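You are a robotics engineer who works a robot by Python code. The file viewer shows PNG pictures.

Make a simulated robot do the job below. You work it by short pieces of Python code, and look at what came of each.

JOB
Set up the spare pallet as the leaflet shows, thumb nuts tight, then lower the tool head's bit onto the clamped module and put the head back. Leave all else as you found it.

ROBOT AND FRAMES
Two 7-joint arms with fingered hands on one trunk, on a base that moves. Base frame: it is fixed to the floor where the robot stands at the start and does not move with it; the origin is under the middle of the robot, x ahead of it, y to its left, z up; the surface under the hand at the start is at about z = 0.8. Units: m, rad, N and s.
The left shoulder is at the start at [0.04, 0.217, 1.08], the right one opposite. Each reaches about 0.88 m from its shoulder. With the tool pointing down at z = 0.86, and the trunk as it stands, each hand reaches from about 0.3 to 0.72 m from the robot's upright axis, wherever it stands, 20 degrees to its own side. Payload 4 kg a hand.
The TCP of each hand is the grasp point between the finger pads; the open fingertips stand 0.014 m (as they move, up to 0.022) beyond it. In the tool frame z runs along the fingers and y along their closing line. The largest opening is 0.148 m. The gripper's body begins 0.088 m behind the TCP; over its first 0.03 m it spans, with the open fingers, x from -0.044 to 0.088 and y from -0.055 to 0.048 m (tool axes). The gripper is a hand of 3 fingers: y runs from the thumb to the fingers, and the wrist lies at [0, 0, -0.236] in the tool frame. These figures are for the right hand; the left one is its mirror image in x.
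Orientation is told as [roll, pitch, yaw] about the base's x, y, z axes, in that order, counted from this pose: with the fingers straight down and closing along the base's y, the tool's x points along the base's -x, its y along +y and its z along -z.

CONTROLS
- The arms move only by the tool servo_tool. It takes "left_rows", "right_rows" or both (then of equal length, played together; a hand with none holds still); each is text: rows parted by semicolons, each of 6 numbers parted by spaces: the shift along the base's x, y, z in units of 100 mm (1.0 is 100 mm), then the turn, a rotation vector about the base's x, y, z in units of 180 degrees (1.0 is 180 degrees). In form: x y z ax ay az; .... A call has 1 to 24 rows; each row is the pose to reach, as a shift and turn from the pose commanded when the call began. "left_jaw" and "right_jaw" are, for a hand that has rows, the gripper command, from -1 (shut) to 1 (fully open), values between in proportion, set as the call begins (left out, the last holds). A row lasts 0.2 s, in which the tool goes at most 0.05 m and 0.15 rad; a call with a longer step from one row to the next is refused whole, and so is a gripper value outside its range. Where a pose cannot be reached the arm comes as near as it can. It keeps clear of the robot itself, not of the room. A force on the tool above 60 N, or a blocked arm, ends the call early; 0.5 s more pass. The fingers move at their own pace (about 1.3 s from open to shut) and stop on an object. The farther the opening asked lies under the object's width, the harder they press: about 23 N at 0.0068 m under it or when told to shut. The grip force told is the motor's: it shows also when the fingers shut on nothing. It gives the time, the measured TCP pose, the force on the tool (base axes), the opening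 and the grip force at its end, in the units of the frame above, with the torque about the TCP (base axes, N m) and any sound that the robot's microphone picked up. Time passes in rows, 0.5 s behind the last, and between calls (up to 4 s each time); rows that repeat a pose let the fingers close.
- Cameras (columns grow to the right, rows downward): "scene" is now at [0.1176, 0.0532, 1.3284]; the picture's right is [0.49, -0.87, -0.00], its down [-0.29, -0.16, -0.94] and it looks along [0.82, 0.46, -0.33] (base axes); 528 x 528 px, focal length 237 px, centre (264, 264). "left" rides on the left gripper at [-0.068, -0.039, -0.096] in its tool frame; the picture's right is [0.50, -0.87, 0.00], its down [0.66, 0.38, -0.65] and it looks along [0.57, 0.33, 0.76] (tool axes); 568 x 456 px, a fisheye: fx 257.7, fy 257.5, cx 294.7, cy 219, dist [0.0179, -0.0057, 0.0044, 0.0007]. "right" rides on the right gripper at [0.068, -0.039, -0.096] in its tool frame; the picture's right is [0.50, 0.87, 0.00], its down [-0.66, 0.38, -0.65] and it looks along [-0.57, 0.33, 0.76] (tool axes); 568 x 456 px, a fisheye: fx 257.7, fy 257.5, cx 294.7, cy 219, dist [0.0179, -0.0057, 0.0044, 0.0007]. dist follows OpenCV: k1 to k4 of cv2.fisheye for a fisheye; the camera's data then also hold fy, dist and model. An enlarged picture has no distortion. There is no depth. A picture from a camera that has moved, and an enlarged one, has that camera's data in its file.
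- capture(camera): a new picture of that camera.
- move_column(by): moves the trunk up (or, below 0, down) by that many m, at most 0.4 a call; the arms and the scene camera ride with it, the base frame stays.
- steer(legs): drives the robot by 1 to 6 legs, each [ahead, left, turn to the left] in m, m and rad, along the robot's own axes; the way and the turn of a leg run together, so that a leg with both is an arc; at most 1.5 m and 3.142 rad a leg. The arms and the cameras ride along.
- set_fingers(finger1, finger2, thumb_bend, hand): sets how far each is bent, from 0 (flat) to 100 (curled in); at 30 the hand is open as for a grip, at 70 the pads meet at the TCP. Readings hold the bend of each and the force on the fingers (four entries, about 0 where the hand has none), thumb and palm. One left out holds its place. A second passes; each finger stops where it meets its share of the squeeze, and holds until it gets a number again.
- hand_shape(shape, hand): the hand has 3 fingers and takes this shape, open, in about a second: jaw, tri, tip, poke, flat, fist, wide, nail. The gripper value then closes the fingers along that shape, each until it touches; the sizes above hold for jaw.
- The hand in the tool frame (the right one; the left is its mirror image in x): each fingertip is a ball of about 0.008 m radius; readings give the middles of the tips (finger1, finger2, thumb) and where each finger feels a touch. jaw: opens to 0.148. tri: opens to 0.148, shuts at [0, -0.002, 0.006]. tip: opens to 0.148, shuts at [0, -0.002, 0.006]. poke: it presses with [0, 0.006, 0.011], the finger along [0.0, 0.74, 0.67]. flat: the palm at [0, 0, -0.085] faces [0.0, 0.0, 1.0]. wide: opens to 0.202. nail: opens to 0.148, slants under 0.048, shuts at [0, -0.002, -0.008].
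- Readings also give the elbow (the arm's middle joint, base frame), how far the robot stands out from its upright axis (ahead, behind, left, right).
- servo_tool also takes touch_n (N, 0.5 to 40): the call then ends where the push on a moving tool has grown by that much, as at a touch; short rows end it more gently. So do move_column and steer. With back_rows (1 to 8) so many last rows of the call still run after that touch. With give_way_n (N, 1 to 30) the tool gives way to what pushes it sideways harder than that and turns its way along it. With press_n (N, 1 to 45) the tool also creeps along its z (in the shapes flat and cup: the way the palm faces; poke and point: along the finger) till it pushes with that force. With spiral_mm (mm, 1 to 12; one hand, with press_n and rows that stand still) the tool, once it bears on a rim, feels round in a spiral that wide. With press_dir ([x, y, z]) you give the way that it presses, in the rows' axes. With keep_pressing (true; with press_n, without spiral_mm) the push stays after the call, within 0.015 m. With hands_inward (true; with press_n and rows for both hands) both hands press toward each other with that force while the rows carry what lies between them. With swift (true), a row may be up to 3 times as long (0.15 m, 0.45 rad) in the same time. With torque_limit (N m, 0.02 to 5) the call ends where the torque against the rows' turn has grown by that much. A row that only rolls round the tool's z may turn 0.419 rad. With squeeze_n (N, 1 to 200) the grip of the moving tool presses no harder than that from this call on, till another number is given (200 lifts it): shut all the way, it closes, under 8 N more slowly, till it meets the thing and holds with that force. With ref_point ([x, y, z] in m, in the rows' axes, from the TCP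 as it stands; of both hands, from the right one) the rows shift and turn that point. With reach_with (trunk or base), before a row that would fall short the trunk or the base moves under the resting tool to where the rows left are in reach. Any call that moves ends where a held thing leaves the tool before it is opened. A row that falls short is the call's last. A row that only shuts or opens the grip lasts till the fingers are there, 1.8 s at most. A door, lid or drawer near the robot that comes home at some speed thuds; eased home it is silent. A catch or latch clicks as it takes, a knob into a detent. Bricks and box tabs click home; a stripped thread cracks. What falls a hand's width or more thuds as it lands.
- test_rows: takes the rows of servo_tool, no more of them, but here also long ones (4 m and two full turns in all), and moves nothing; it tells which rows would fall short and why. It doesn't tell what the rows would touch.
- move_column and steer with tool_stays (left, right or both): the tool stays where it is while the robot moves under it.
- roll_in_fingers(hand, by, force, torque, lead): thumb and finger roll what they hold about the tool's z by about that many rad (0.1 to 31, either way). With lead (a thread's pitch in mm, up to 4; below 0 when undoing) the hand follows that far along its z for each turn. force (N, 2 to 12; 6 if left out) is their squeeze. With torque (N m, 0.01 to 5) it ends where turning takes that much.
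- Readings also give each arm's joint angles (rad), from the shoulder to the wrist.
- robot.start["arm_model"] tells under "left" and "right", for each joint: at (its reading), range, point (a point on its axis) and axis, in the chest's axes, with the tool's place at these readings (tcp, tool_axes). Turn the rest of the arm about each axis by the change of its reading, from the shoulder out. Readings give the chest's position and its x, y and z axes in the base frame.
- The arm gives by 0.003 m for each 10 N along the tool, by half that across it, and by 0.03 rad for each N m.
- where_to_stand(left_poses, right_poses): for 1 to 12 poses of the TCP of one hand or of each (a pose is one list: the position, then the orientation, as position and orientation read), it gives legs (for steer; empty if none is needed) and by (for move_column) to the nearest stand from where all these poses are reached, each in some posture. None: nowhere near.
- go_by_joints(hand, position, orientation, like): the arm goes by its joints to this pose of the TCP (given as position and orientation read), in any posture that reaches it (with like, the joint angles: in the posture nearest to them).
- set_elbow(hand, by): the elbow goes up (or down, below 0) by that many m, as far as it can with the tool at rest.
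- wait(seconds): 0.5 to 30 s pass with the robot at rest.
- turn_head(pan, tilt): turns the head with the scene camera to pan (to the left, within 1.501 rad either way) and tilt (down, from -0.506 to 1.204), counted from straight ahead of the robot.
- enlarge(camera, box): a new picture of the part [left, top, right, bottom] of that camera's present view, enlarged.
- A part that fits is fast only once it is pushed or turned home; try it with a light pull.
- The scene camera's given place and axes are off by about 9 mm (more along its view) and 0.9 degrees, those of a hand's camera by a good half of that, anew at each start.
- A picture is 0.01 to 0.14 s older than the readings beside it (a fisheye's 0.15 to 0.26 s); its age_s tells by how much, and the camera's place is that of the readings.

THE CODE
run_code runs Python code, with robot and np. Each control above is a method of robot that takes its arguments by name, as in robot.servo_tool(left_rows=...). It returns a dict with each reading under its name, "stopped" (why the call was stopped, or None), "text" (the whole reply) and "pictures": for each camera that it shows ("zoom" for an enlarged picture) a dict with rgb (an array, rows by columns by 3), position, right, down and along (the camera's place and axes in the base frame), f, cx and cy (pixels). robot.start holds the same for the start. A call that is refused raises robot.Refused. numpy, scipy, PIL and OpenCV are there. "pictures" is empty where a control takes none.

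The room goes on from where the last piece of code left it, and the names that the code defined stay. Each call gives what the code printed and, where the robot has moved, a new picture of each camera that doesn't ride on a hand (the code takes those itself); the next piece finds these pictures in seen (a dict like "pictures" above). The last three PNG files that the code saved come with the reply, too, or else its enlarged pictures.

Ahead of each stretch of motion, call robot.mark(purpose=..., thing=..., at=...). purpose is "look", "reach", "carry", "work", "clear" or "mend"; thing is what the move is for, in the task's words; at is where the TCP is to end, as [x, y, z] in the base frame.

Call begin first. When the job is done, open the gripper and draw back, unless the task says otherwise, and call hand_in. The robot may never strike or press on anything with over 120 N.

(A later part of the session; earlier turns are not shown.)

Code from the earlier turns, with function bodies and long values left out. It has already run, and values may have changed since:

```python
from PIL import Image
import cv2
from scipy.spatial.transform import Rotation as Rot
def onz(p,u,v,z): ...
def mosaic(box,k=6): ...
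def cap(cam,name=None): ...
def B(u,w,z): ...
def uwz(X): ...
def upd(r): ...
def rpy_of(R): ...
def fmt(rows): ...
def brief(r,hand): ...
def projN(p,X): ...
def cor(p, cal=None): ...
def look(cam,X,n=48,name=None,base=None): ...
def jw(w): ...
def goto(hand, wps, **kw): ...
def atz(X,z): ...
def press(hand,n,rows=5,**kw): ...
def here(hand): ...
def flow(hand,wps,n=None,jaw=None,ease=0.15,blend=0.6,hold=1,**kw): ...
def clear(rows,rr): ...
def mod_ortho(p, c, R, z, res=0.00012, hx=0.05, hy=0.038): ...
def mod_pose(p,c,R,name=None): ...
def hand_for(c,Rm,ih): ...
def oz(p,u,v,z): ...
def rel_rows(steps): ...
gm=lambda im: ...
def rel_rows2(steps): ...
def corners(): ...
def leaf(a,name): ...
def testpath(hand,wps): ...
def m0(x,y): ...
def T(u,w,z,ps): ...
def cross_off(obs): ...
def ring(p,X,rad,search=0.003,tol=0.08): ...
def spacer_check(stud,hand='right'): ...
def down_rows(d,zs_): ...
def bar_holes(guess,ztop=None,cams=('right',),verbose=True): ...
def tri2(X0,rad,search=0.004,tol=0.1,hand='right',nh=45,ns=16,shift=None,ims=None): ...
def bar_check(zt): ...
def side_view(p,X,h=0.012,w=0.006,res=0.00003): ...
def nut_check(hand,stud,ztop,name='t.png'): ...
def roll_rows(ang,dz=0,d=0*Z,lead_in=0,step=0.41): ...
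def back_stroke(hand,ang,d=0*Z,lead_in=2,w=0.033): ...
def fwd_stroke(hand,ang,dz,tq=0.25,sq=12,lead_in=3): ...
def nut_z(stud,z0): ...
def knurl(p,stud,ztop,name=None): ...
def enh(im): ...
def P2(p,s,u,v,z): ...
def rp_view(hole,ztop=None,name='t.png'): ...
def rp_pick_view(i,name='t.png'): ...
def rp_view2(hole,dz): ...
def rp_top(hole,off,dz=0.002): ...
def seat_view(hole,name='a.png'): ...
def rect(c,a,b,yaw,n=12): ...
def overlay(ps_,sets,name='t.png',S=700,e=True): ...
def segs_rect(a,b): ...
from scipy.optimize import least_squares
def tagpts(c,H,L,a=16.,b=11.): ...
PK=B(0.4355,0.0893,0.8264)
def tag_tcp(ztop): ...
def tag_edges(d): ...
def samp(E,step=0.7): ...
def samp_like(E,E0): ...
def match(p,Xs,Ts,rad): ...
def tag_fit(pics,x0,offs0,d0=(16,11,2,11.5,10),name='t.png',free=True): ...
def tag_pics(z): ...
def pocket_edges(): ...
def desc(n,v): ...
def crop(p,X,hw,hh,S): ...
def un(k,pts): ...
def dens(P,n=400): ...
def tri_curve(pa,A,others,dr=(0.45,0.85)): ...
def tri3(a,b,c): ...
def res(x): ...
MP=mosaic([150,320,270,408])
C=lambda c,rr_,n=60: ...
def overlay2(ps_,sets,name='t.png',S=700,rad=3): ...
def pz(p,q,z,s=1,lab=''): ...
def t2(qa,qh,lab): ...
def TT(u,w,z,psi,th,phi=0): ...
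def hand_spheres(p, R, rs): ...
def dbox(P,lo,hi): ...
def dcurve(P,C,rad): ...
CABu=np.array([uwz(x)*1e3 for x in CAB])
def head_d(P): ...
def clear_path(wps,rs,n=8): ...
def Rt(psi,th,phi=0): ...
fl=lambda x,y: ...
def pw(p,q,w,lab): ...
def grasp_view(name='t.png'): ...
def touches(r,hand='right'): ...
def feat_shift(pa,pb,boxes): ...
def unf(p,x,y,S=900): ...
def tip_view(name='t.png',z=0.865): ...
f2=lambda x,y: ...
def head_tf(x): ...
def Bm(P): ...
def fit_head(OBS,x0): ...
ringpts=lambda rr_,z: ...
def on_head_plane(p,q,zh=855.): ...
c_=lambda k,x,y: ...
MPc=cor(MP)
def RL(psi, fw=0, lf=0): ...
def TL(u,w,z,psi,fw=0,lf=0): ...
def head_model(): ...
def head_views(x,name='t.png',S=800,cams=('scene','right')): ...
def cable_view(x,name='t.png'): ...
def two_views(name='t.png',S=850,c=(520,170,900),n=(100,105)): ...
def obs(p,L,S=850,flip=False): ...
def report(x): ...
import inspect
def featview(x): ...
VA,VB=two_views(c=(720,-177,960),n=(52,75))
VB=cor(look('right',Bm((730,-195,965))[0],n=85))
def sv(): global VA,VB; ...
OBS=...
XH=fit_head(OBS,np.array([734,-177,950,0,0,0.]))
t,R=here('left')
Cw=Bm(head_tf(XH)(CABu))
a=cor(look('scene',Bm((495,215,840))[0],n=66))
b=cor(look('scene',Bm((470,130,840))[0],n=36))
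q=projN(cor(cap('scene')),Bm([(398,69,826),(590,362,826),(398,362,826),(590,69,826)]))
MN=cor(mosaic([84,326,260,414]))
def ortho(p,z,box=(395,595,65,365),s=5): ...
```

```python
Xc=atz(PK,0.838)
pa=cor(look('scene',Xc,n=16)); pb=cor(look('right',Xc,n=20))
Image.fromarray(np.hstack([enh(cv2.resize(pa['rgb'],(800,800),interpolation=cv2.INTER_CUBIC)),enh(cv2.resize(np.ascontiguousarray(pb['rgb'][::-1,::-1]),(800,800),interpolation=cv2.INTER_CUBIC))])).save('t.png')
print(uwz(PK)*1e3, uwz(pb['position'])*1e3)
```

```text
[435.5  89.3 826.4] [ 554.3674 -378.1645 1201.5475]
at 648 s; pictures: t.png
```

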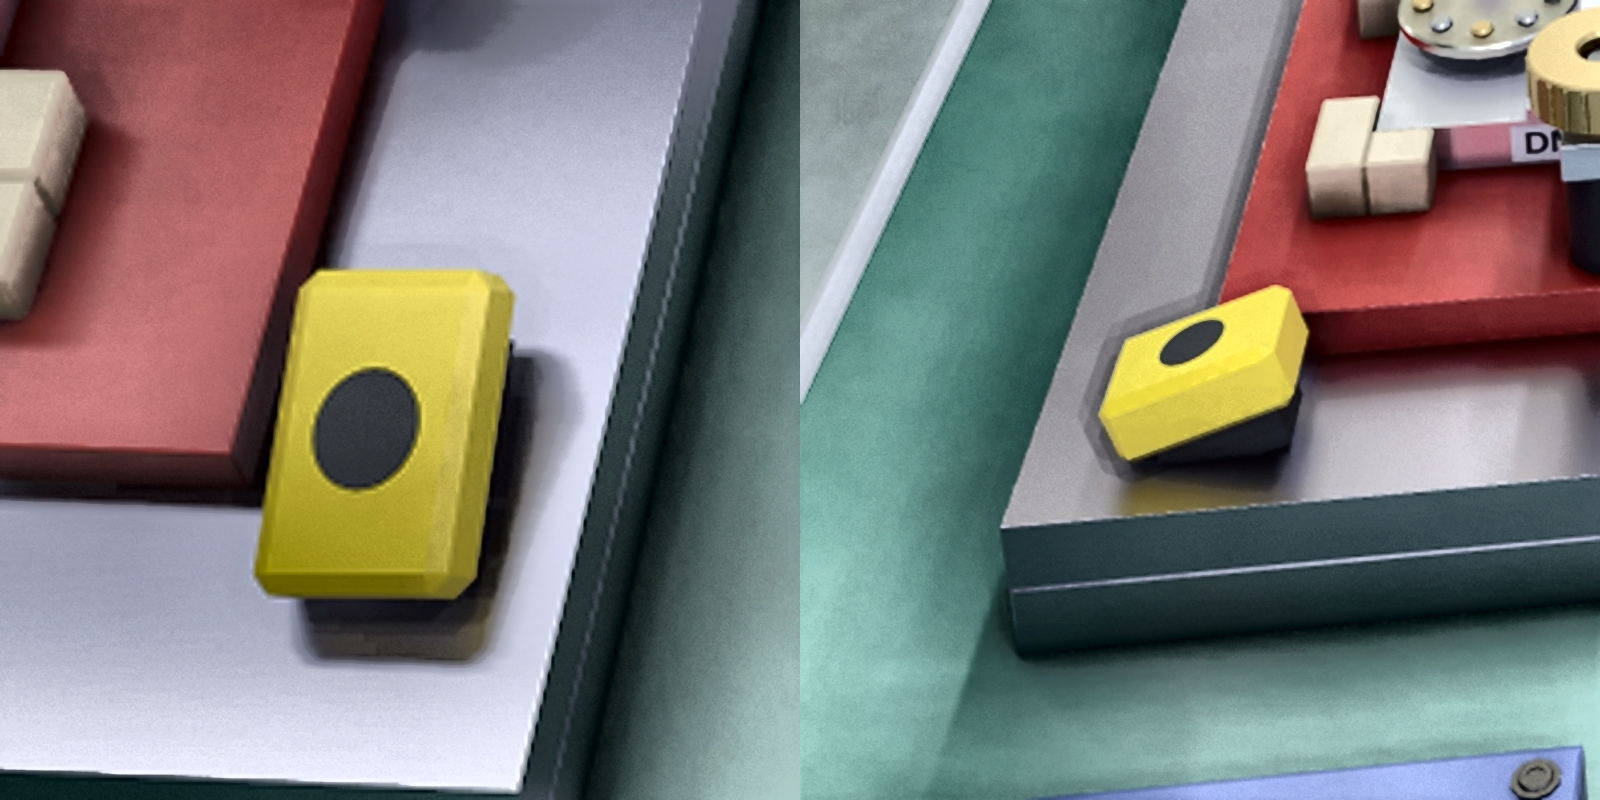

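```python
def px(p,x,y,S=800,flip=False):
    s=p['rgb'].shape[0]/S
    return np.array(unf(p,x-S,y,S)) if flip else np.array([x*s-.5,y*s-.5])
a_,b_,c_,H_,L_=16,11,2,11.5,10
TO=[(pa,px(pa,366,428),(0,0,0)),(pa,px(pa,428,572),(-14,-9,0)),(pa,px(pa,272,572),(-14,9,0)),(pa,px(pa,318,272),(14,9,0)),(pa,px(pa,472,272),(14,-9,0)),(pa,px(pa,512,293),(14,-11,-11.5)),(pa,px(pa,476,580),(-14,-11,-11.5)),
    (pb,px(pb,1192,342,flip=True),(0,0,0)),(pb,px(pb,1128,461,flip=True),(-14,-11,-11.5)),(pb,px(pb,1292,404,flip=True),(14,-11,-11.5)),(pb,px(pb,1103,416,flip=True),(-14,-11,-2)),(pb,px(pb,1277,286,flip=True),(14,9,0)),(pb,px(pb,1122,339,flip=True),(-14,9,0))]
# fixed references on the pallet, for each camera's offset
print('pallet front right corner: scene',(uwz(onz(pa,*px(pa,521,791),0.8264))*1e3).round(1),'right',(uwz(onz(pb,*px(pb,1002,527,flip=True),0.8264))*1e3).round(1))
print('plate FR corner scene',(uwz(onz(pa,*px(pa,230,451),0.8344))*1e3).round(1))
print('ref',(uwz(onz(MPc,652,496,0.8264))*1e3).round(1),(uwz(onz(MPc,577,400,0.8344))*1e3).round(1),'tag disc',(uwz(onz(MPc,619,389,0.8395))*1e3).round(1))
print('foot back-right bottom, right cam on z=826.4',(uwz(onz(pb,*px(pb,1288,448,flip=True),0.8264))*1e3).round(1),(uwz(onz(pb,*px(pb,1140,465,flip=True),0.8264))*1e3).round(1))
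print('pocket front scene',(uwz(onz(pa,*px(pa,310,622),0.8264))*1e3).round(1),(uwz(onz(pa,*px(pa,455,622),0.8264))*1e3).round(1))
```

```text
pallet front right corner: scene [401.3  68.5 826.4] right [401.6  70.7 826.4]
plate FR corner scene [431.1 108.3 834.4]
ref [401.4  68.6 826.4] [430.6 107.3 834.4] tag disc [436.3  89.7 839.5]
foot back-right bottom, right cam on z=826.4 [447.1  85.1 826.4] [421.8  83.7 826.4]
pocket front scene [416.8  96.6 826.4] [417.6  80.5 826.4]
at 648 s; pictures: none, as the robot has not moved
```

```python
offs={id(pa):np.array([-0.8,0.4-0.4,0])+[0.8,0.4,0],id(pb):np.array([0.9,2.4,0])}
def tagW(x,P): return np.array([435.5,89.3,826.4])+x[:3]+np.array(P,float)@Rot.from_rotvec(x[3:6]).as_matrix().T
def res(x): return np.concatenate([(projN(p,Bm(tagW(x,P)+offs[id(p)]))[0]-q)/p['f']*np.linalg.norm(PK-p['position'])*1e3 for p,q,P in TO])
o=least_squares(res,[-4,0,18,0,-0.35,0],loss='soft_l1'); XT=o.x; print(XT,np.degrees(XT[3:]),o.fun.round(1))
for k,P in dict(top=(0,0,0),topB=(14,0,0),topF=(-14,0,0),bodyFb=(-16,0,-11.5),bodyBb=(16,0,-11.5),footFb=(-11,0,-21.5),footBb=(11,0,-21.5),footFt=(-11,0,-11.5)).items(): print(k,(tagW(XT,P)-[435.5,89.3,826.4]).round(1))
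def box_edges(a,b,z0,z1):
    C=[(a,b),(a,-b),(-a,-b),(-a,b)]; E=[]
    for i in range(4):
        p,q=C[i],C[(i+1)%4]; E+=[((*p,z0),(*q,z0)),((*p,z1),(*q,z1)),((*p,z0),(*p,z1))]
    return np.vstack([np.linspace(e[0],e[1],14) for e in E])
ims=[]
for p,fl in((pa,0),(pb,1)):
    s=800/p['rgb'].shape[0]; im=enh(cv2.resize(p['rgb'],(800,800),interpolation=cv2.INTER_CUBIC))
    for P,col in ((tagW(XT,box_edges(16,11,-2,-11.5)),(255,0,0)),(tagW(XT,box_edges(11,7,-11.5,-21.5)),(0,255,255)),(box_edges(11.3,7.2,0,0)+[435.5,89.3,826.4],(0,255,0))):
        for q in (projN(p,Bm(P+offs[id(p)]))+.5)*s: cv2.circle(im,(int(q[0]),int(q[1])),1,col,-1)
    ims.append(im[::-1,::-1] if fl else im)
Image.fromarray(np.hstack(ims)).save('t.png')
```

```text
[-5.1616 -0.1131 19.1104 -0.0341 -0.2705  0.058 ] [ -1.9552 -15.5      3.3221] [ 0.7 -0.1  0.5 -0.2 -0.4  0.2 -0.7  2.1 -0.1  1.7  0.9  0.4  0.6 -0.2 -0.5  0.3 -0.4  0.3  1.2 -0.2 -1.4  0.  -0.1  0.5 -0.8  0.7]
top [-5.2 -0.1 19.1]
topB [ 8.3  0.8 22.8]
topF [-18.6  -1.   15.4]
bodyFb [-17.5  -1.4   3.8]
bodyBb [13.3  0.6 12.3]
footFb [-10.   -1.3  -4.5]
footBb [11.2  0.   1.3]
footFt [-12.7  -1.1   5.1]
at 648 s; pictures: t.png
```

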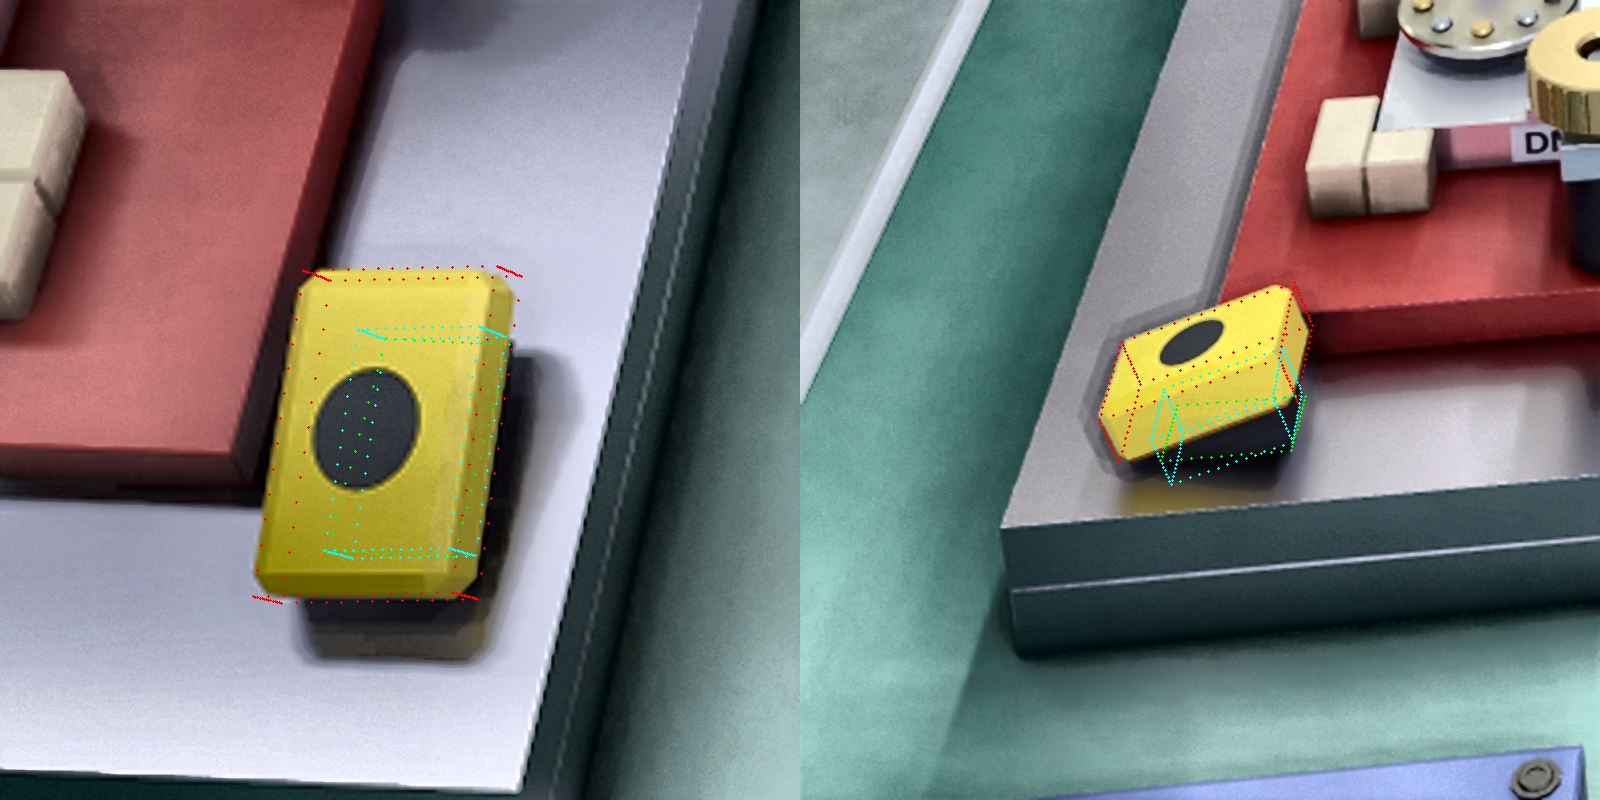

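```python
W1=[TL(742,-135,1236,15.5,22,14),TL(640,-30,1200,5,20,10)]
W2=[TL(520,60,1050,-15,10,4),TL(440,89.3,930,-33,0,0),TL(437,89.3,885,-33,0,0)]
testpath('left',W1+W2+[TL(437,89.3,850,-33,0,0)])
print(robot.where_to_stand(left_poses=[list(map(float,np.r_[B(.437,.0893,.85),rpy_of(TL(437,89.3,850,-33,0,0)[1])]))])['text'])
```

```text
every row is in reach
legs: []
by: 0.0
at 648 s; pictures: scene
```

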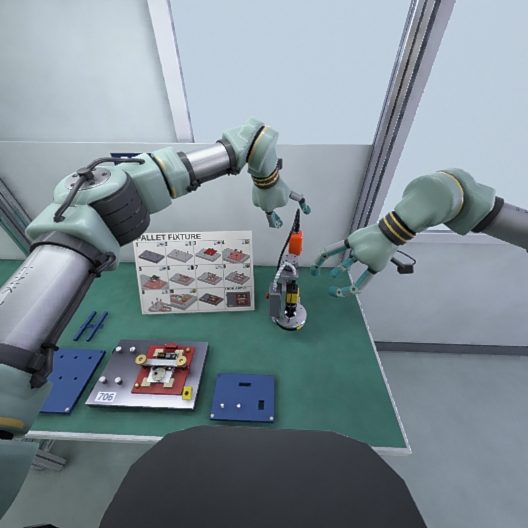

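```python
robot.mark(purpose="clear", thing="tool head", at=[float(v) for v in B(0.680,-0.070,1.235)])
r=goto('left',[TL(748,-143,1218,15.5,22,14)+(0.014,),TL(735,-135,1243,15,22,14)+(0.03,),TL(680,-70,1235,10,21,12)+(0.045,)])
robot.mark(purpose="mend", thing="tag", at=[float(v) for v in B(0.436,0.0893,0.890)])
r=flow('left',[TL(520,55,1070,-15,10,4),TL(440,89.3,950,-33,0,0),TL(436,89.3,890,-33,0,0)],jaw=jw(0.004),hold=2)
print(r['left_shape'],r['left_bend'],r['left_fingertips'])
Xc=atz(PK,0.836)
pl=cor(look('left',Xc,n=62)); pb=cor(look('right',Xc,n=26))
Image.fromarray(np.hstack([enh(cv2.resize(pl['rgb'],(900,900),interpolation=cv2.INTER_CUBIC)),enh(cv2.resize(np.ascontiguousarray(pb['rgb'][::-1,::-1]),(900,900),interpolation=cv2.INTER_CUBIC))])).save('t.png')
```

```text
t 649.7 stop: None | left uwz [ 0.682  -0.0692  1.2344] rpy [-0.267, -0.315, -0.001] F [0.2, 0.3, -0.3] M [0.0, 0.03, 0.0] w 0.0677 g 0.0 ff [0.1, 0.1, 0.0, 0.0, 0.0, 0.1]
    ["left joints allow a turn about the tool's z of: [2.269, -4.189]"]
   cam-tcp [ 681.9  -69.9 1234. ] [-0.2668 -0.3139  0.2203] aim [ 680.  -70. 1235.]
t 653.9 stop: None | left uwz [0.4346 0.091  0.8902] rpy [0.004, -0.002, -0.802] F [0.2, -1.2, 0.1] M [0.02, -0.02, 0.02] w 0.0033 g 0.0 ff [0.1, 0.0, 0.0, 0.0, 0.1, 0.0]
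    ["left joints allow a turn about the tool's z of: [2.269, -4.712]"]
   rows 12 cam-tcp [434.7  90.3 890.1] aim [436.   89.3 890. ]
tip [70.0, 70.0, 69.0] [[-0.0081, 0.0036, 0.0051], [0.0072, 0.0048, 0.0052], [0.0005, -0.0108, 0.0065]]
at 654 s; pictures: scene, t.png
```

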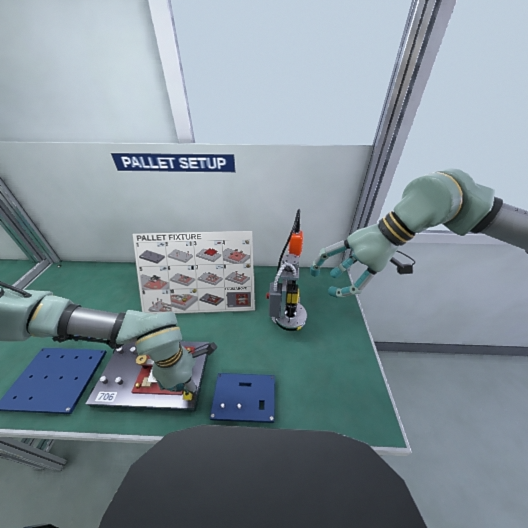

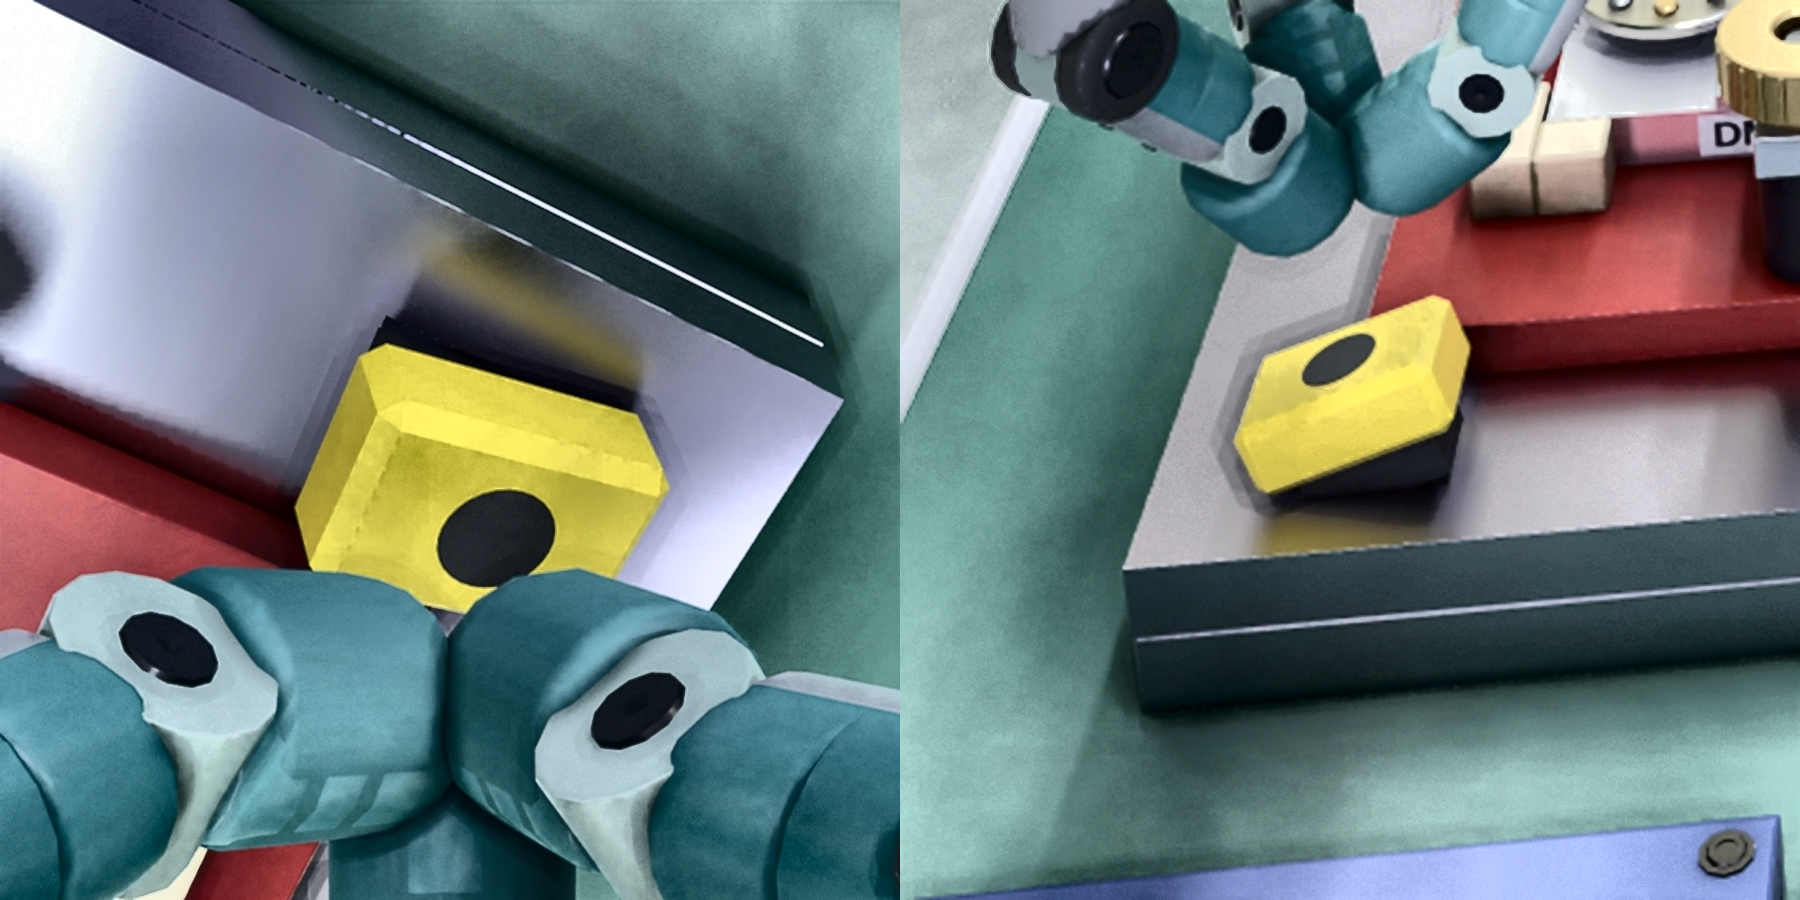

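```python
Xq=Bm((446.5,83,826.4))[0]
p1=cor(look('left',Xq,n=20)); p2=cor(look('right',Xq,n=12))
def gam(im,g=0.45): return (255*(im/255.)**g).astype(np.uint8)
Image.fromarray(np.hstack([gam(cv2.resize(p1['rgb'],(900,900),interpolation=cv2.INTER_CUBIC)),gam(cv2.resize(np.ascontiguousarray(p2['rgb'][::-1,::-1]),(900,900),interpolation=cv2.INTER_CUBIC))])).save('t.png')
for nm,(x,y),z in [('pallet corner',(843,401),826.4),('foot corner',(387,317),826.4),('disc',(496,538),845.5),('pocket right front',(636,392),826.4)]:
    print(nm,(uwz(onz(pl,*px(pl,x,y,900),z/1e3))*1e3).round(1))
```

```text
pallet corner [401.9  67.4 826.4]
foot corner [447.6  80.5 826.4]
disc [431.4  88.2 845.5]
pocket right front [421.5  76.2 826.4]
at 654 s; pictures: t.png
```

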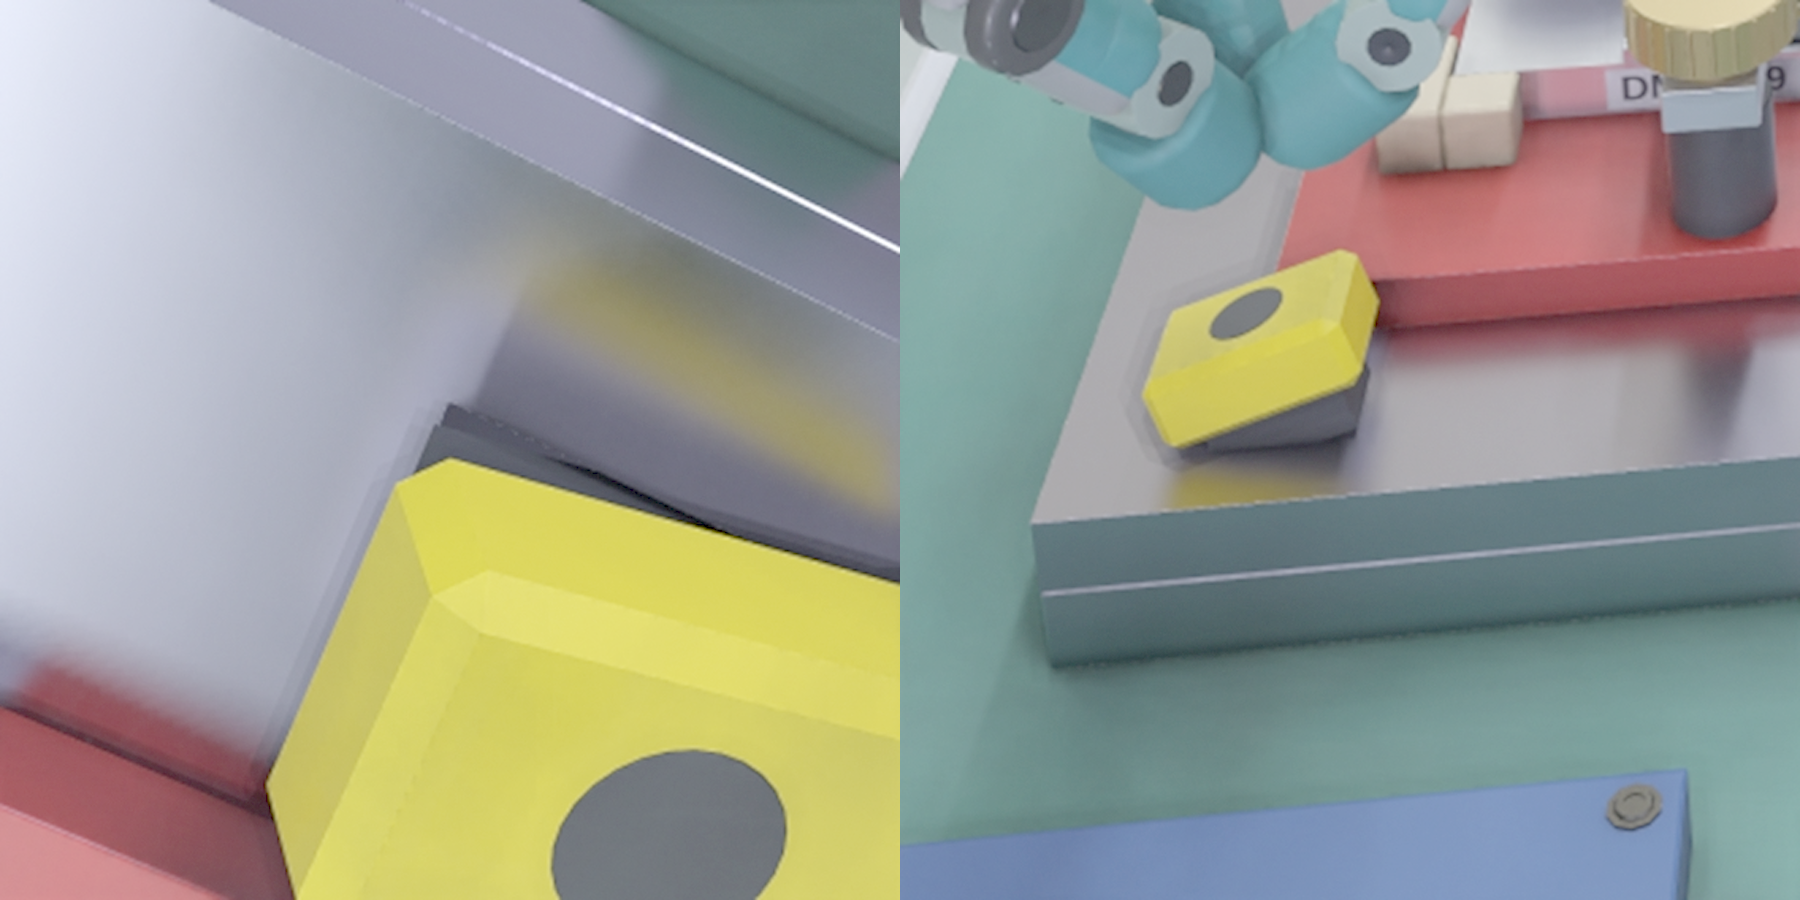

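```python
robot.mark(purpose="mend", thing="tag", at=[float(v) for v in B(0.4355,0.0885,0.854)])
r=goto('left',[TL(431.5,88.4,872,-33,0,0)+(0.01,),TL(431.5,88.4,858,-33,0,0)+(0.002,)],touch_n=2)
print(r['left_fingertips'],r.get('left_touch'))
def tv():
    global pl,pb
    Xc=atz(PK,0.836); pl=cor(look('left',Xc,n=75)); pb=cor(look('right',Xc,n=20))
    Image.fromarray(np.hstack([gam(cv2.resize(pl['rgb'],(900,900),interpolation=cv2.INTER_CUBIC),0.7),gam(cv2.resize(np.ascontiguousarray(pb['rgb'][::-1,::-1]),(900,900),interpolation=cv2.INTER_CUBIC),0.7)])).save('t.png')
tv()
```

```text
t 656.5 stop: stopped in row 9 (left hand): the force on the tool changed by as much as was asked; the commanded pose now lies on the row's line, as far along as the tool got | left uwz [0.4307 0.0883 0.8642] rpy [0.001, 0.0, -0.793] F [-0.6, -0.4, 0.6] M [-0.02, -0.01, -0.01] w 0.0027 g 0.1 ff [1.1, 0.1, 0.0, 0.0, 0.0, 0.0]
    ["left joints allow a turn about the tool's z of: [2.269, -4.538]", "stopped in row 9 (left hand): the force on the tool changed by as much as was asked; the commanded pose now lies on the row's line, as far along as the tool got"]
   cam-tcp [430.8  88.2 864.1] [ 0.001  -0.0001 -0.5715] aim [431.5  88.4 858. ]
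[[-0.0079, 0.0043, 0.0059], [0.0074, 0.0049, 0.006], [0.0005, -0.0108, 0.0065]] [[-0.0066, 0.0019, 0.0151], None, None]
at 656 s; pictures: scene, t.png
```

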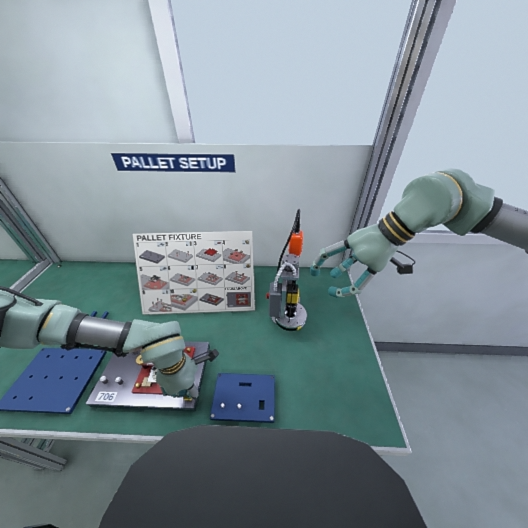

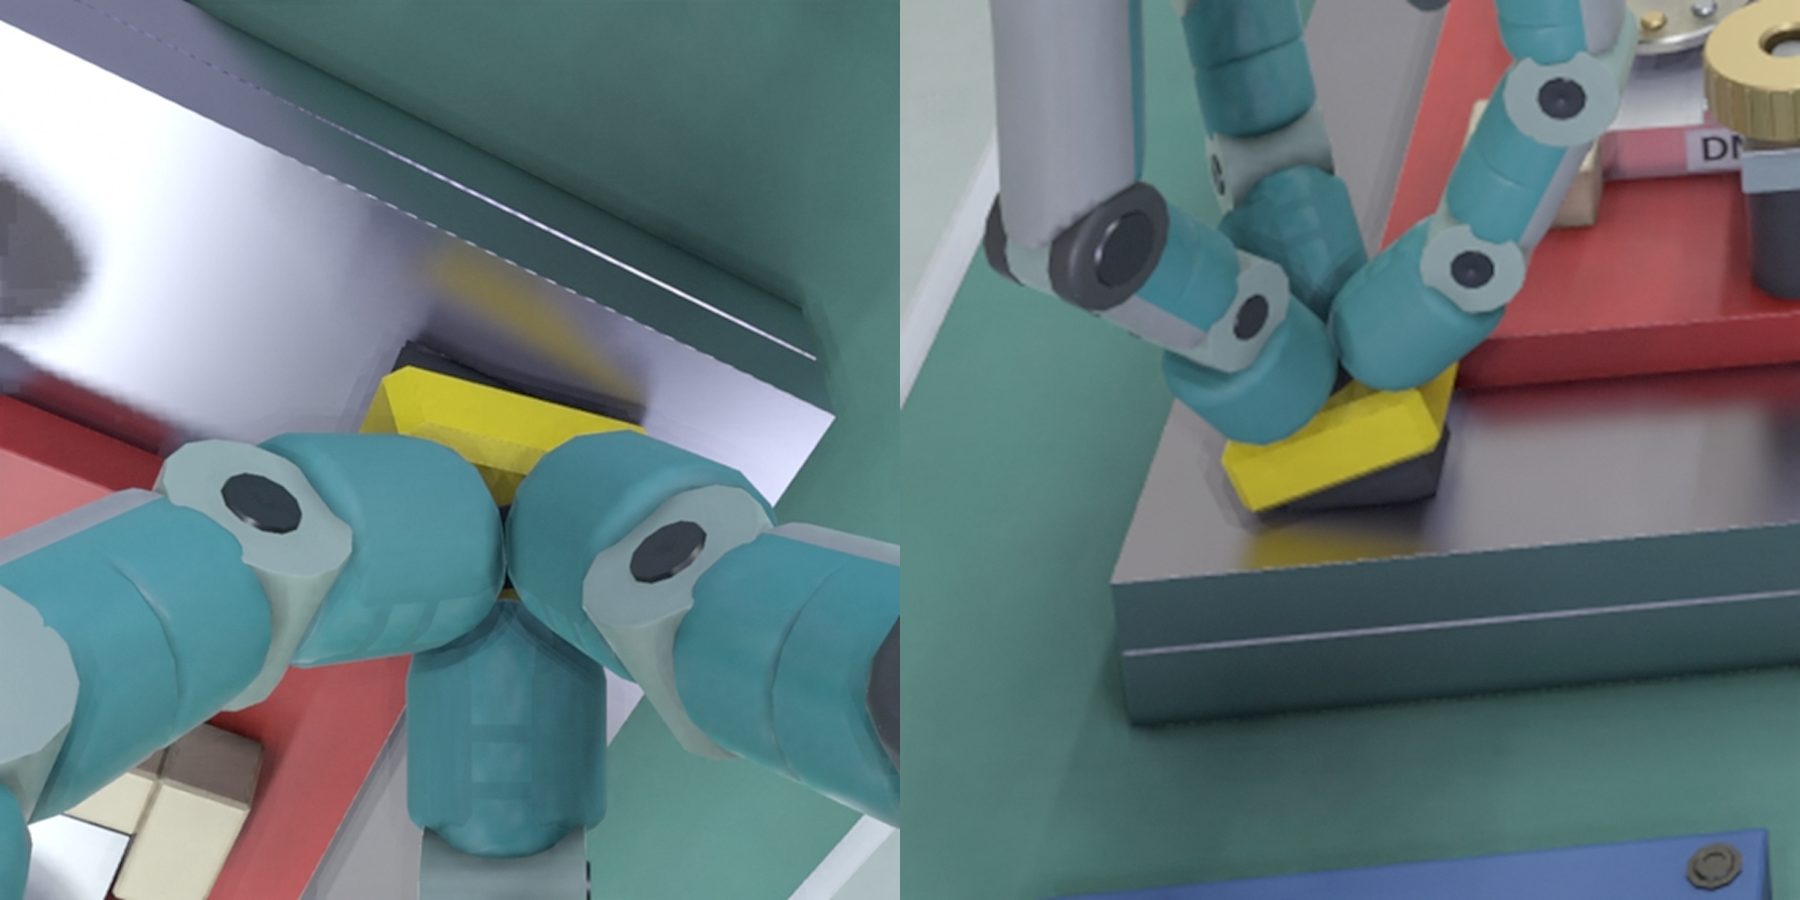

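```python
def press_shift(hand,n,shifts,**kw):
    rows=[list(B(s[0]/1e3,s[1]/1e3,0)*10)+[0,0,0] for s in shifts]
    r=upd(robot.servo_tool(**{hand+'_rows':fmt(rows)},press_n=n,**kw)); brief(r,hand)
    t,R=here(hand); print('   cam-tcp',(uwz(t)*1e3).round(1),'meanF',r.get(hand+'_mean force'),r[hand+'_fingertips'],r.get(hand+'_touch')); return r
print(B(0,0,0))
r=press_shift('left',10,[(0,0),(0.3,0),(0.6,0),(1,0),(1.5,0),(2,0),(2.5,0),(2.5,0)])
tv()
```

```text
[0. 0. 0.]
t 658.7 stop: None | left uwz [0.4335 0.0873 0.8623] rpy [0.002, -0.003, -0.795] F [-1.7, 1.0, 10.9] M [0.04, -0.06, -0.01] w 0.0033 g 0.1 ff [11.7, 0.1, 0.0, 0.0, 0.0, 0.0]
    ["left joints allow a turn about the tool's z of: [2.269, -4.538]"]
   cam-tcp [433.4  87.5 862.2] meanF None [[-0.0067, 0.0032, 0.0047], [0.0091, 0.005, 0.0058], [0.0005, -0.0108, 0.0065]] [[-0.003, 0.0049, 0.013], None, None]
at 659 s; pictures: scene, t.png
```

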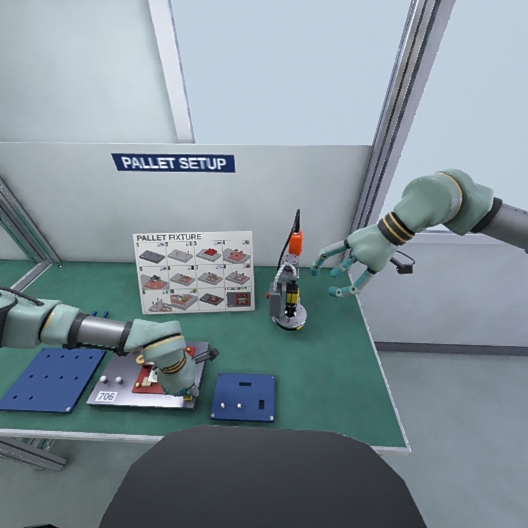

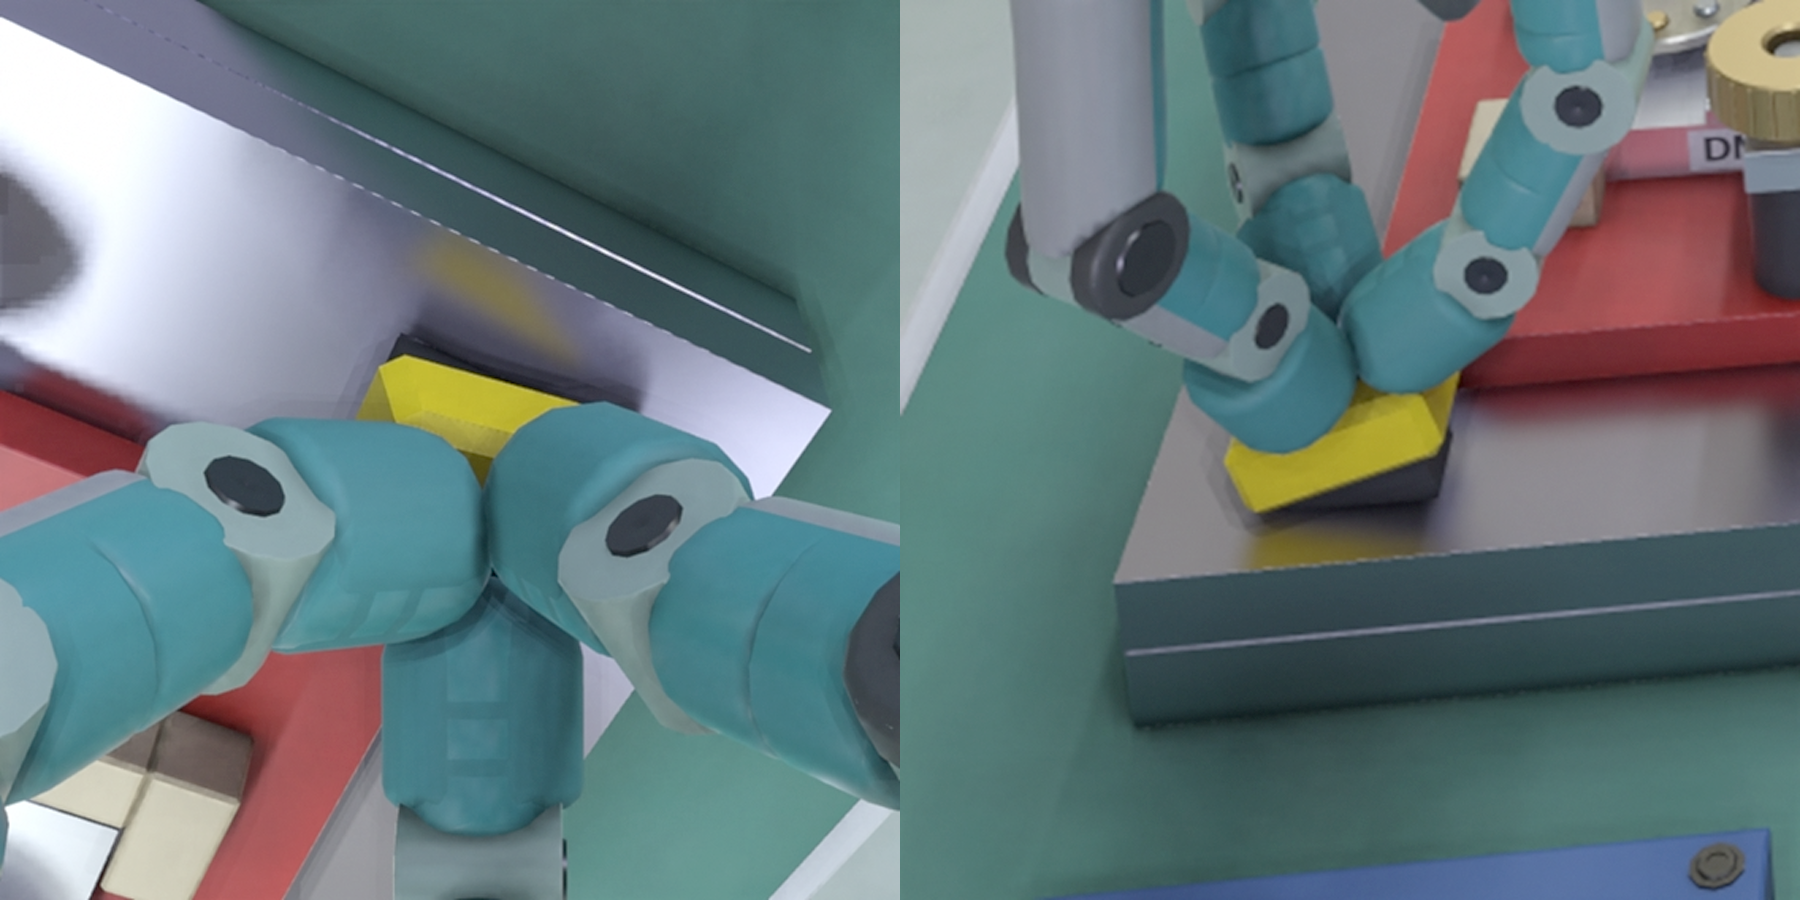

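```python
def cv_():
    global p1,p2
    p1=cor(look('left',Xq,n=20)); p2=cor(look('right',Xq,n=10))
    Image.fromarray(np.hstack([gam(cv2.resize(p1['rgb'],(900,900),interpolation=cv2.INTER_CUBIC),0.4),gam(cv2.resize(np.ascontiguousarray(p2['rgb'][::-1,::-1]),(900,900),interpolation=cv2.INTER_CUBIC),0.4)])).save('t.png')
cv_()
```

```text
at 659 s; pictures: t.png
```

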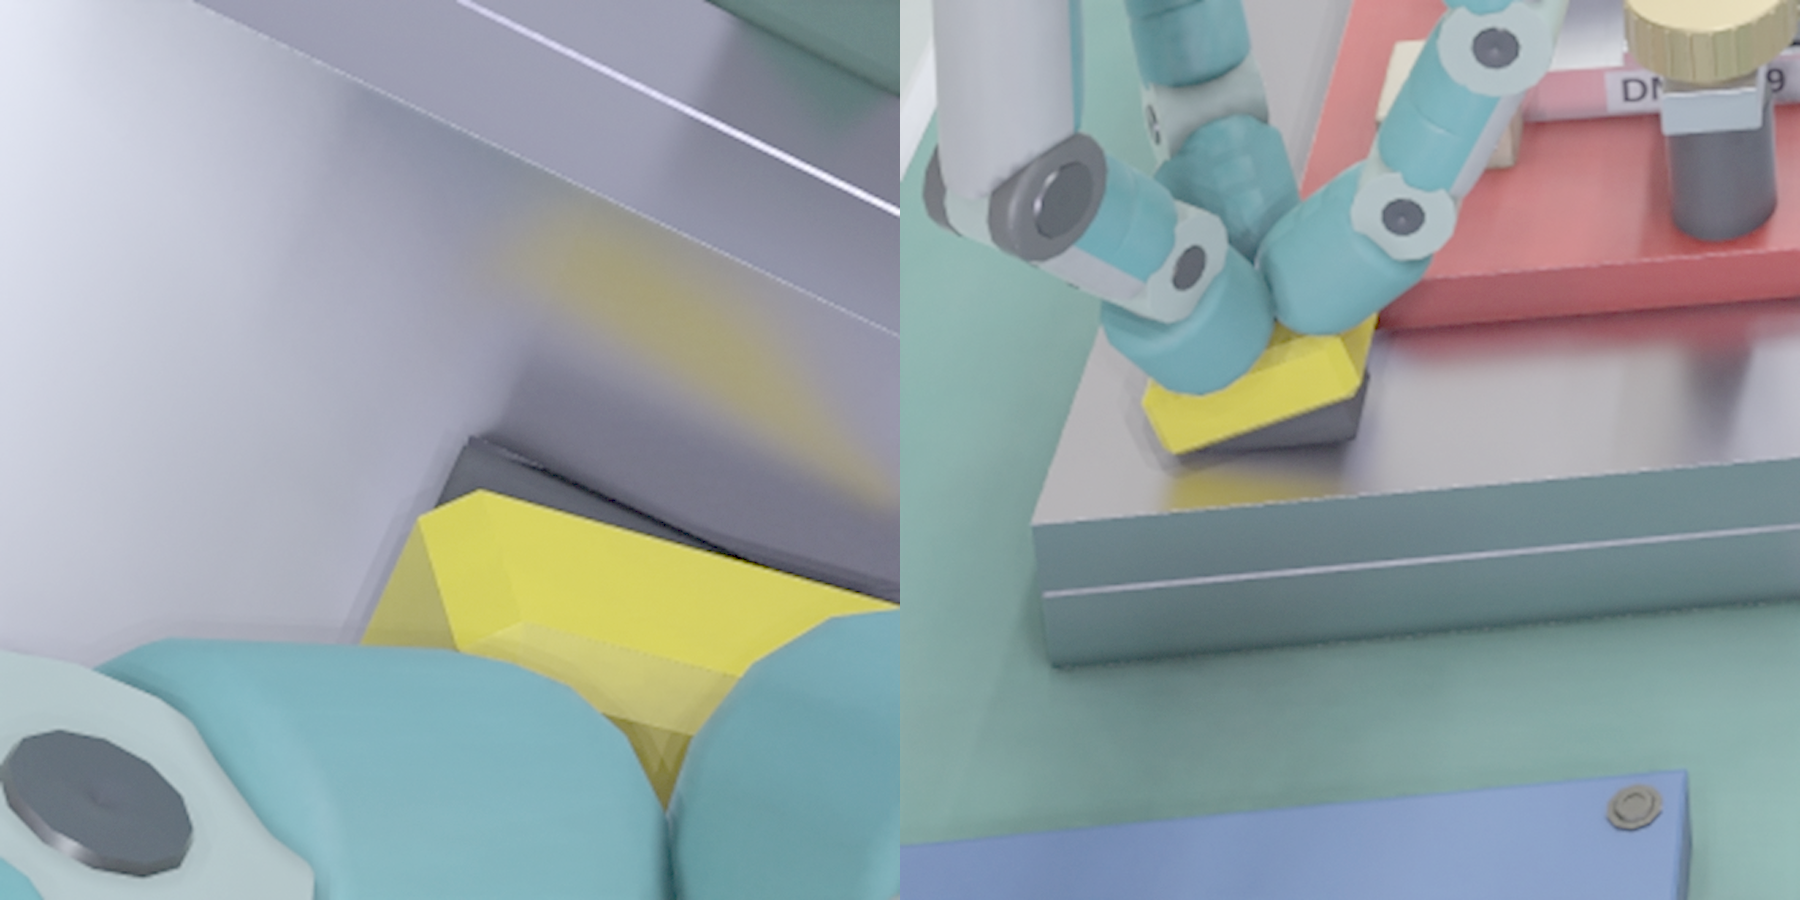

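```python
r=press_shift('left',16,[(0.3,0.1),(0.8,0.2),(1.3,0.4),(1.8,0.5),(2.3,0.7),(2.8,0.8),(3.2,0.9),(3.2,0.9)])
cv_()
```

```text
t 660.9 stop: None | left uwz [0.4339 0.0881 0.8614] rpy [0.001, 0.001, -0.792] F [-6.7, 0.5, 16.2] M [0.07, 0.04, 0.0] w 0.0033 g 0.1 ff [17.0, 1.5, 0.0, 0.1, 0.0, 0.0]
    ["left joints allow a turn about the tool's z of: [2.269, -4.538]"]
   cam-tcp [434.1  87.5 861.3] meanF None [[-0.0063, 0.0025, 0.0035], [0.0091, 0.005, 0.0058], [0.0005, -0.0108, 0.0065]] [[-0.0024, 0.0039, 0.0133], [0.004, 0.0075, 0.0135], None]
at 661 s; pictures: scene, t.png
```

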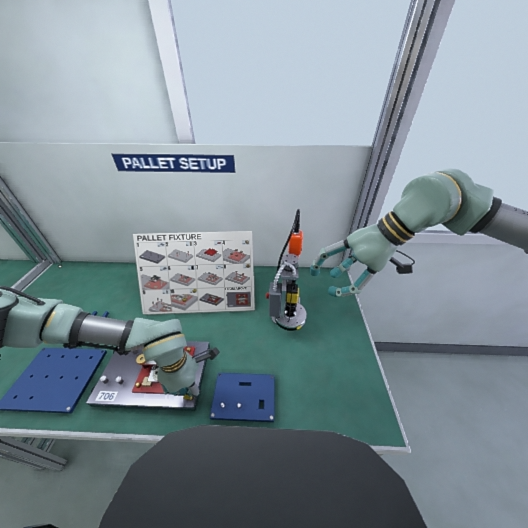

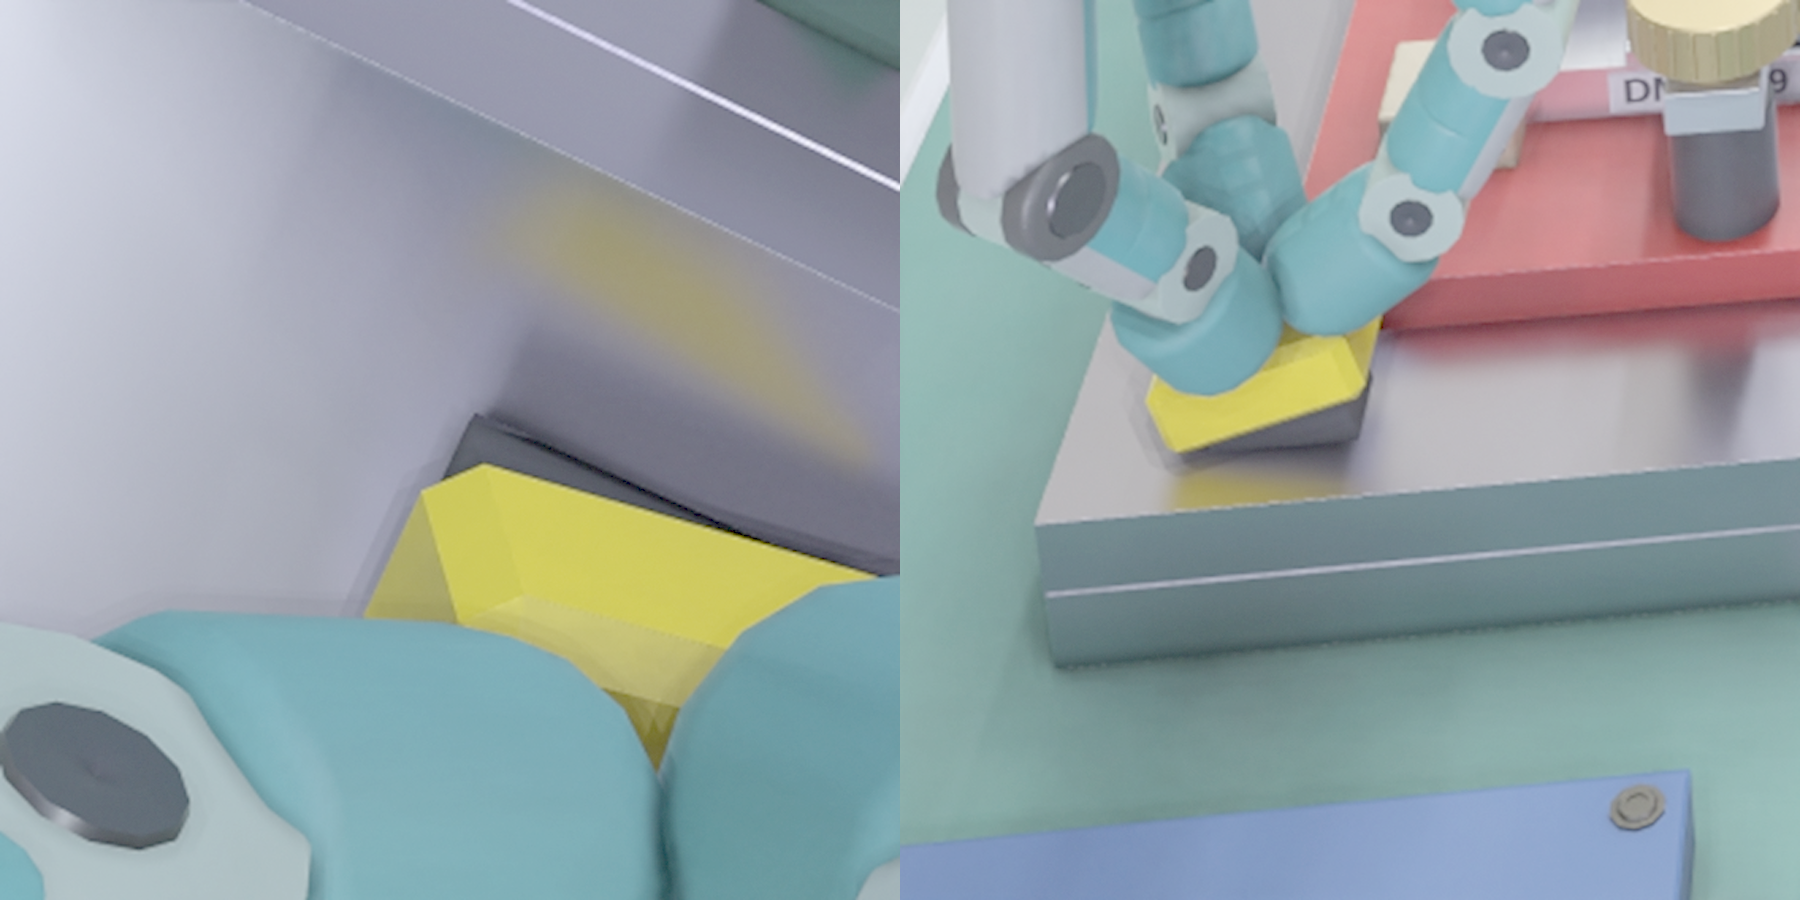

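```python
r=press_shift('left',11,[(0.4,0.1),(0.9,0.2),(1.4,0.2),(1.9,0.3),(2.4,0.3),(2.9,0.4),(3.2,0.4),(3.2,0.4)])
cv_()
```

```text
t 663.1 stop: None | left uwz [0.4411 0.09   0.8577] rpy [0.0, -0.002, -0.793] F [0.4, -0.6, 7.8] M [-0.01, 0.04, 0.05] w 0.0051 g 0.1 ff [3.7, 4.7, 0.1, 0.1, 4.1, 0.1]
    ["left joints allow a turn about the tool's z of: [2.269, -4.712]"]
   cam-tcp [440.8  88.7 857.9] meanF None [[-0.0102, 0.0065, 0.0061], [0.008, 0.0038, 0.0067], [0.0006, -0.0095, 0.0054]] [[-0.0122, 0.0005, 0.0151], [0.0061, 0.0043, 0.015], [-0.0022, -0.0112, 0.0142]]
at 663 s; pictures: scene, t.png
```

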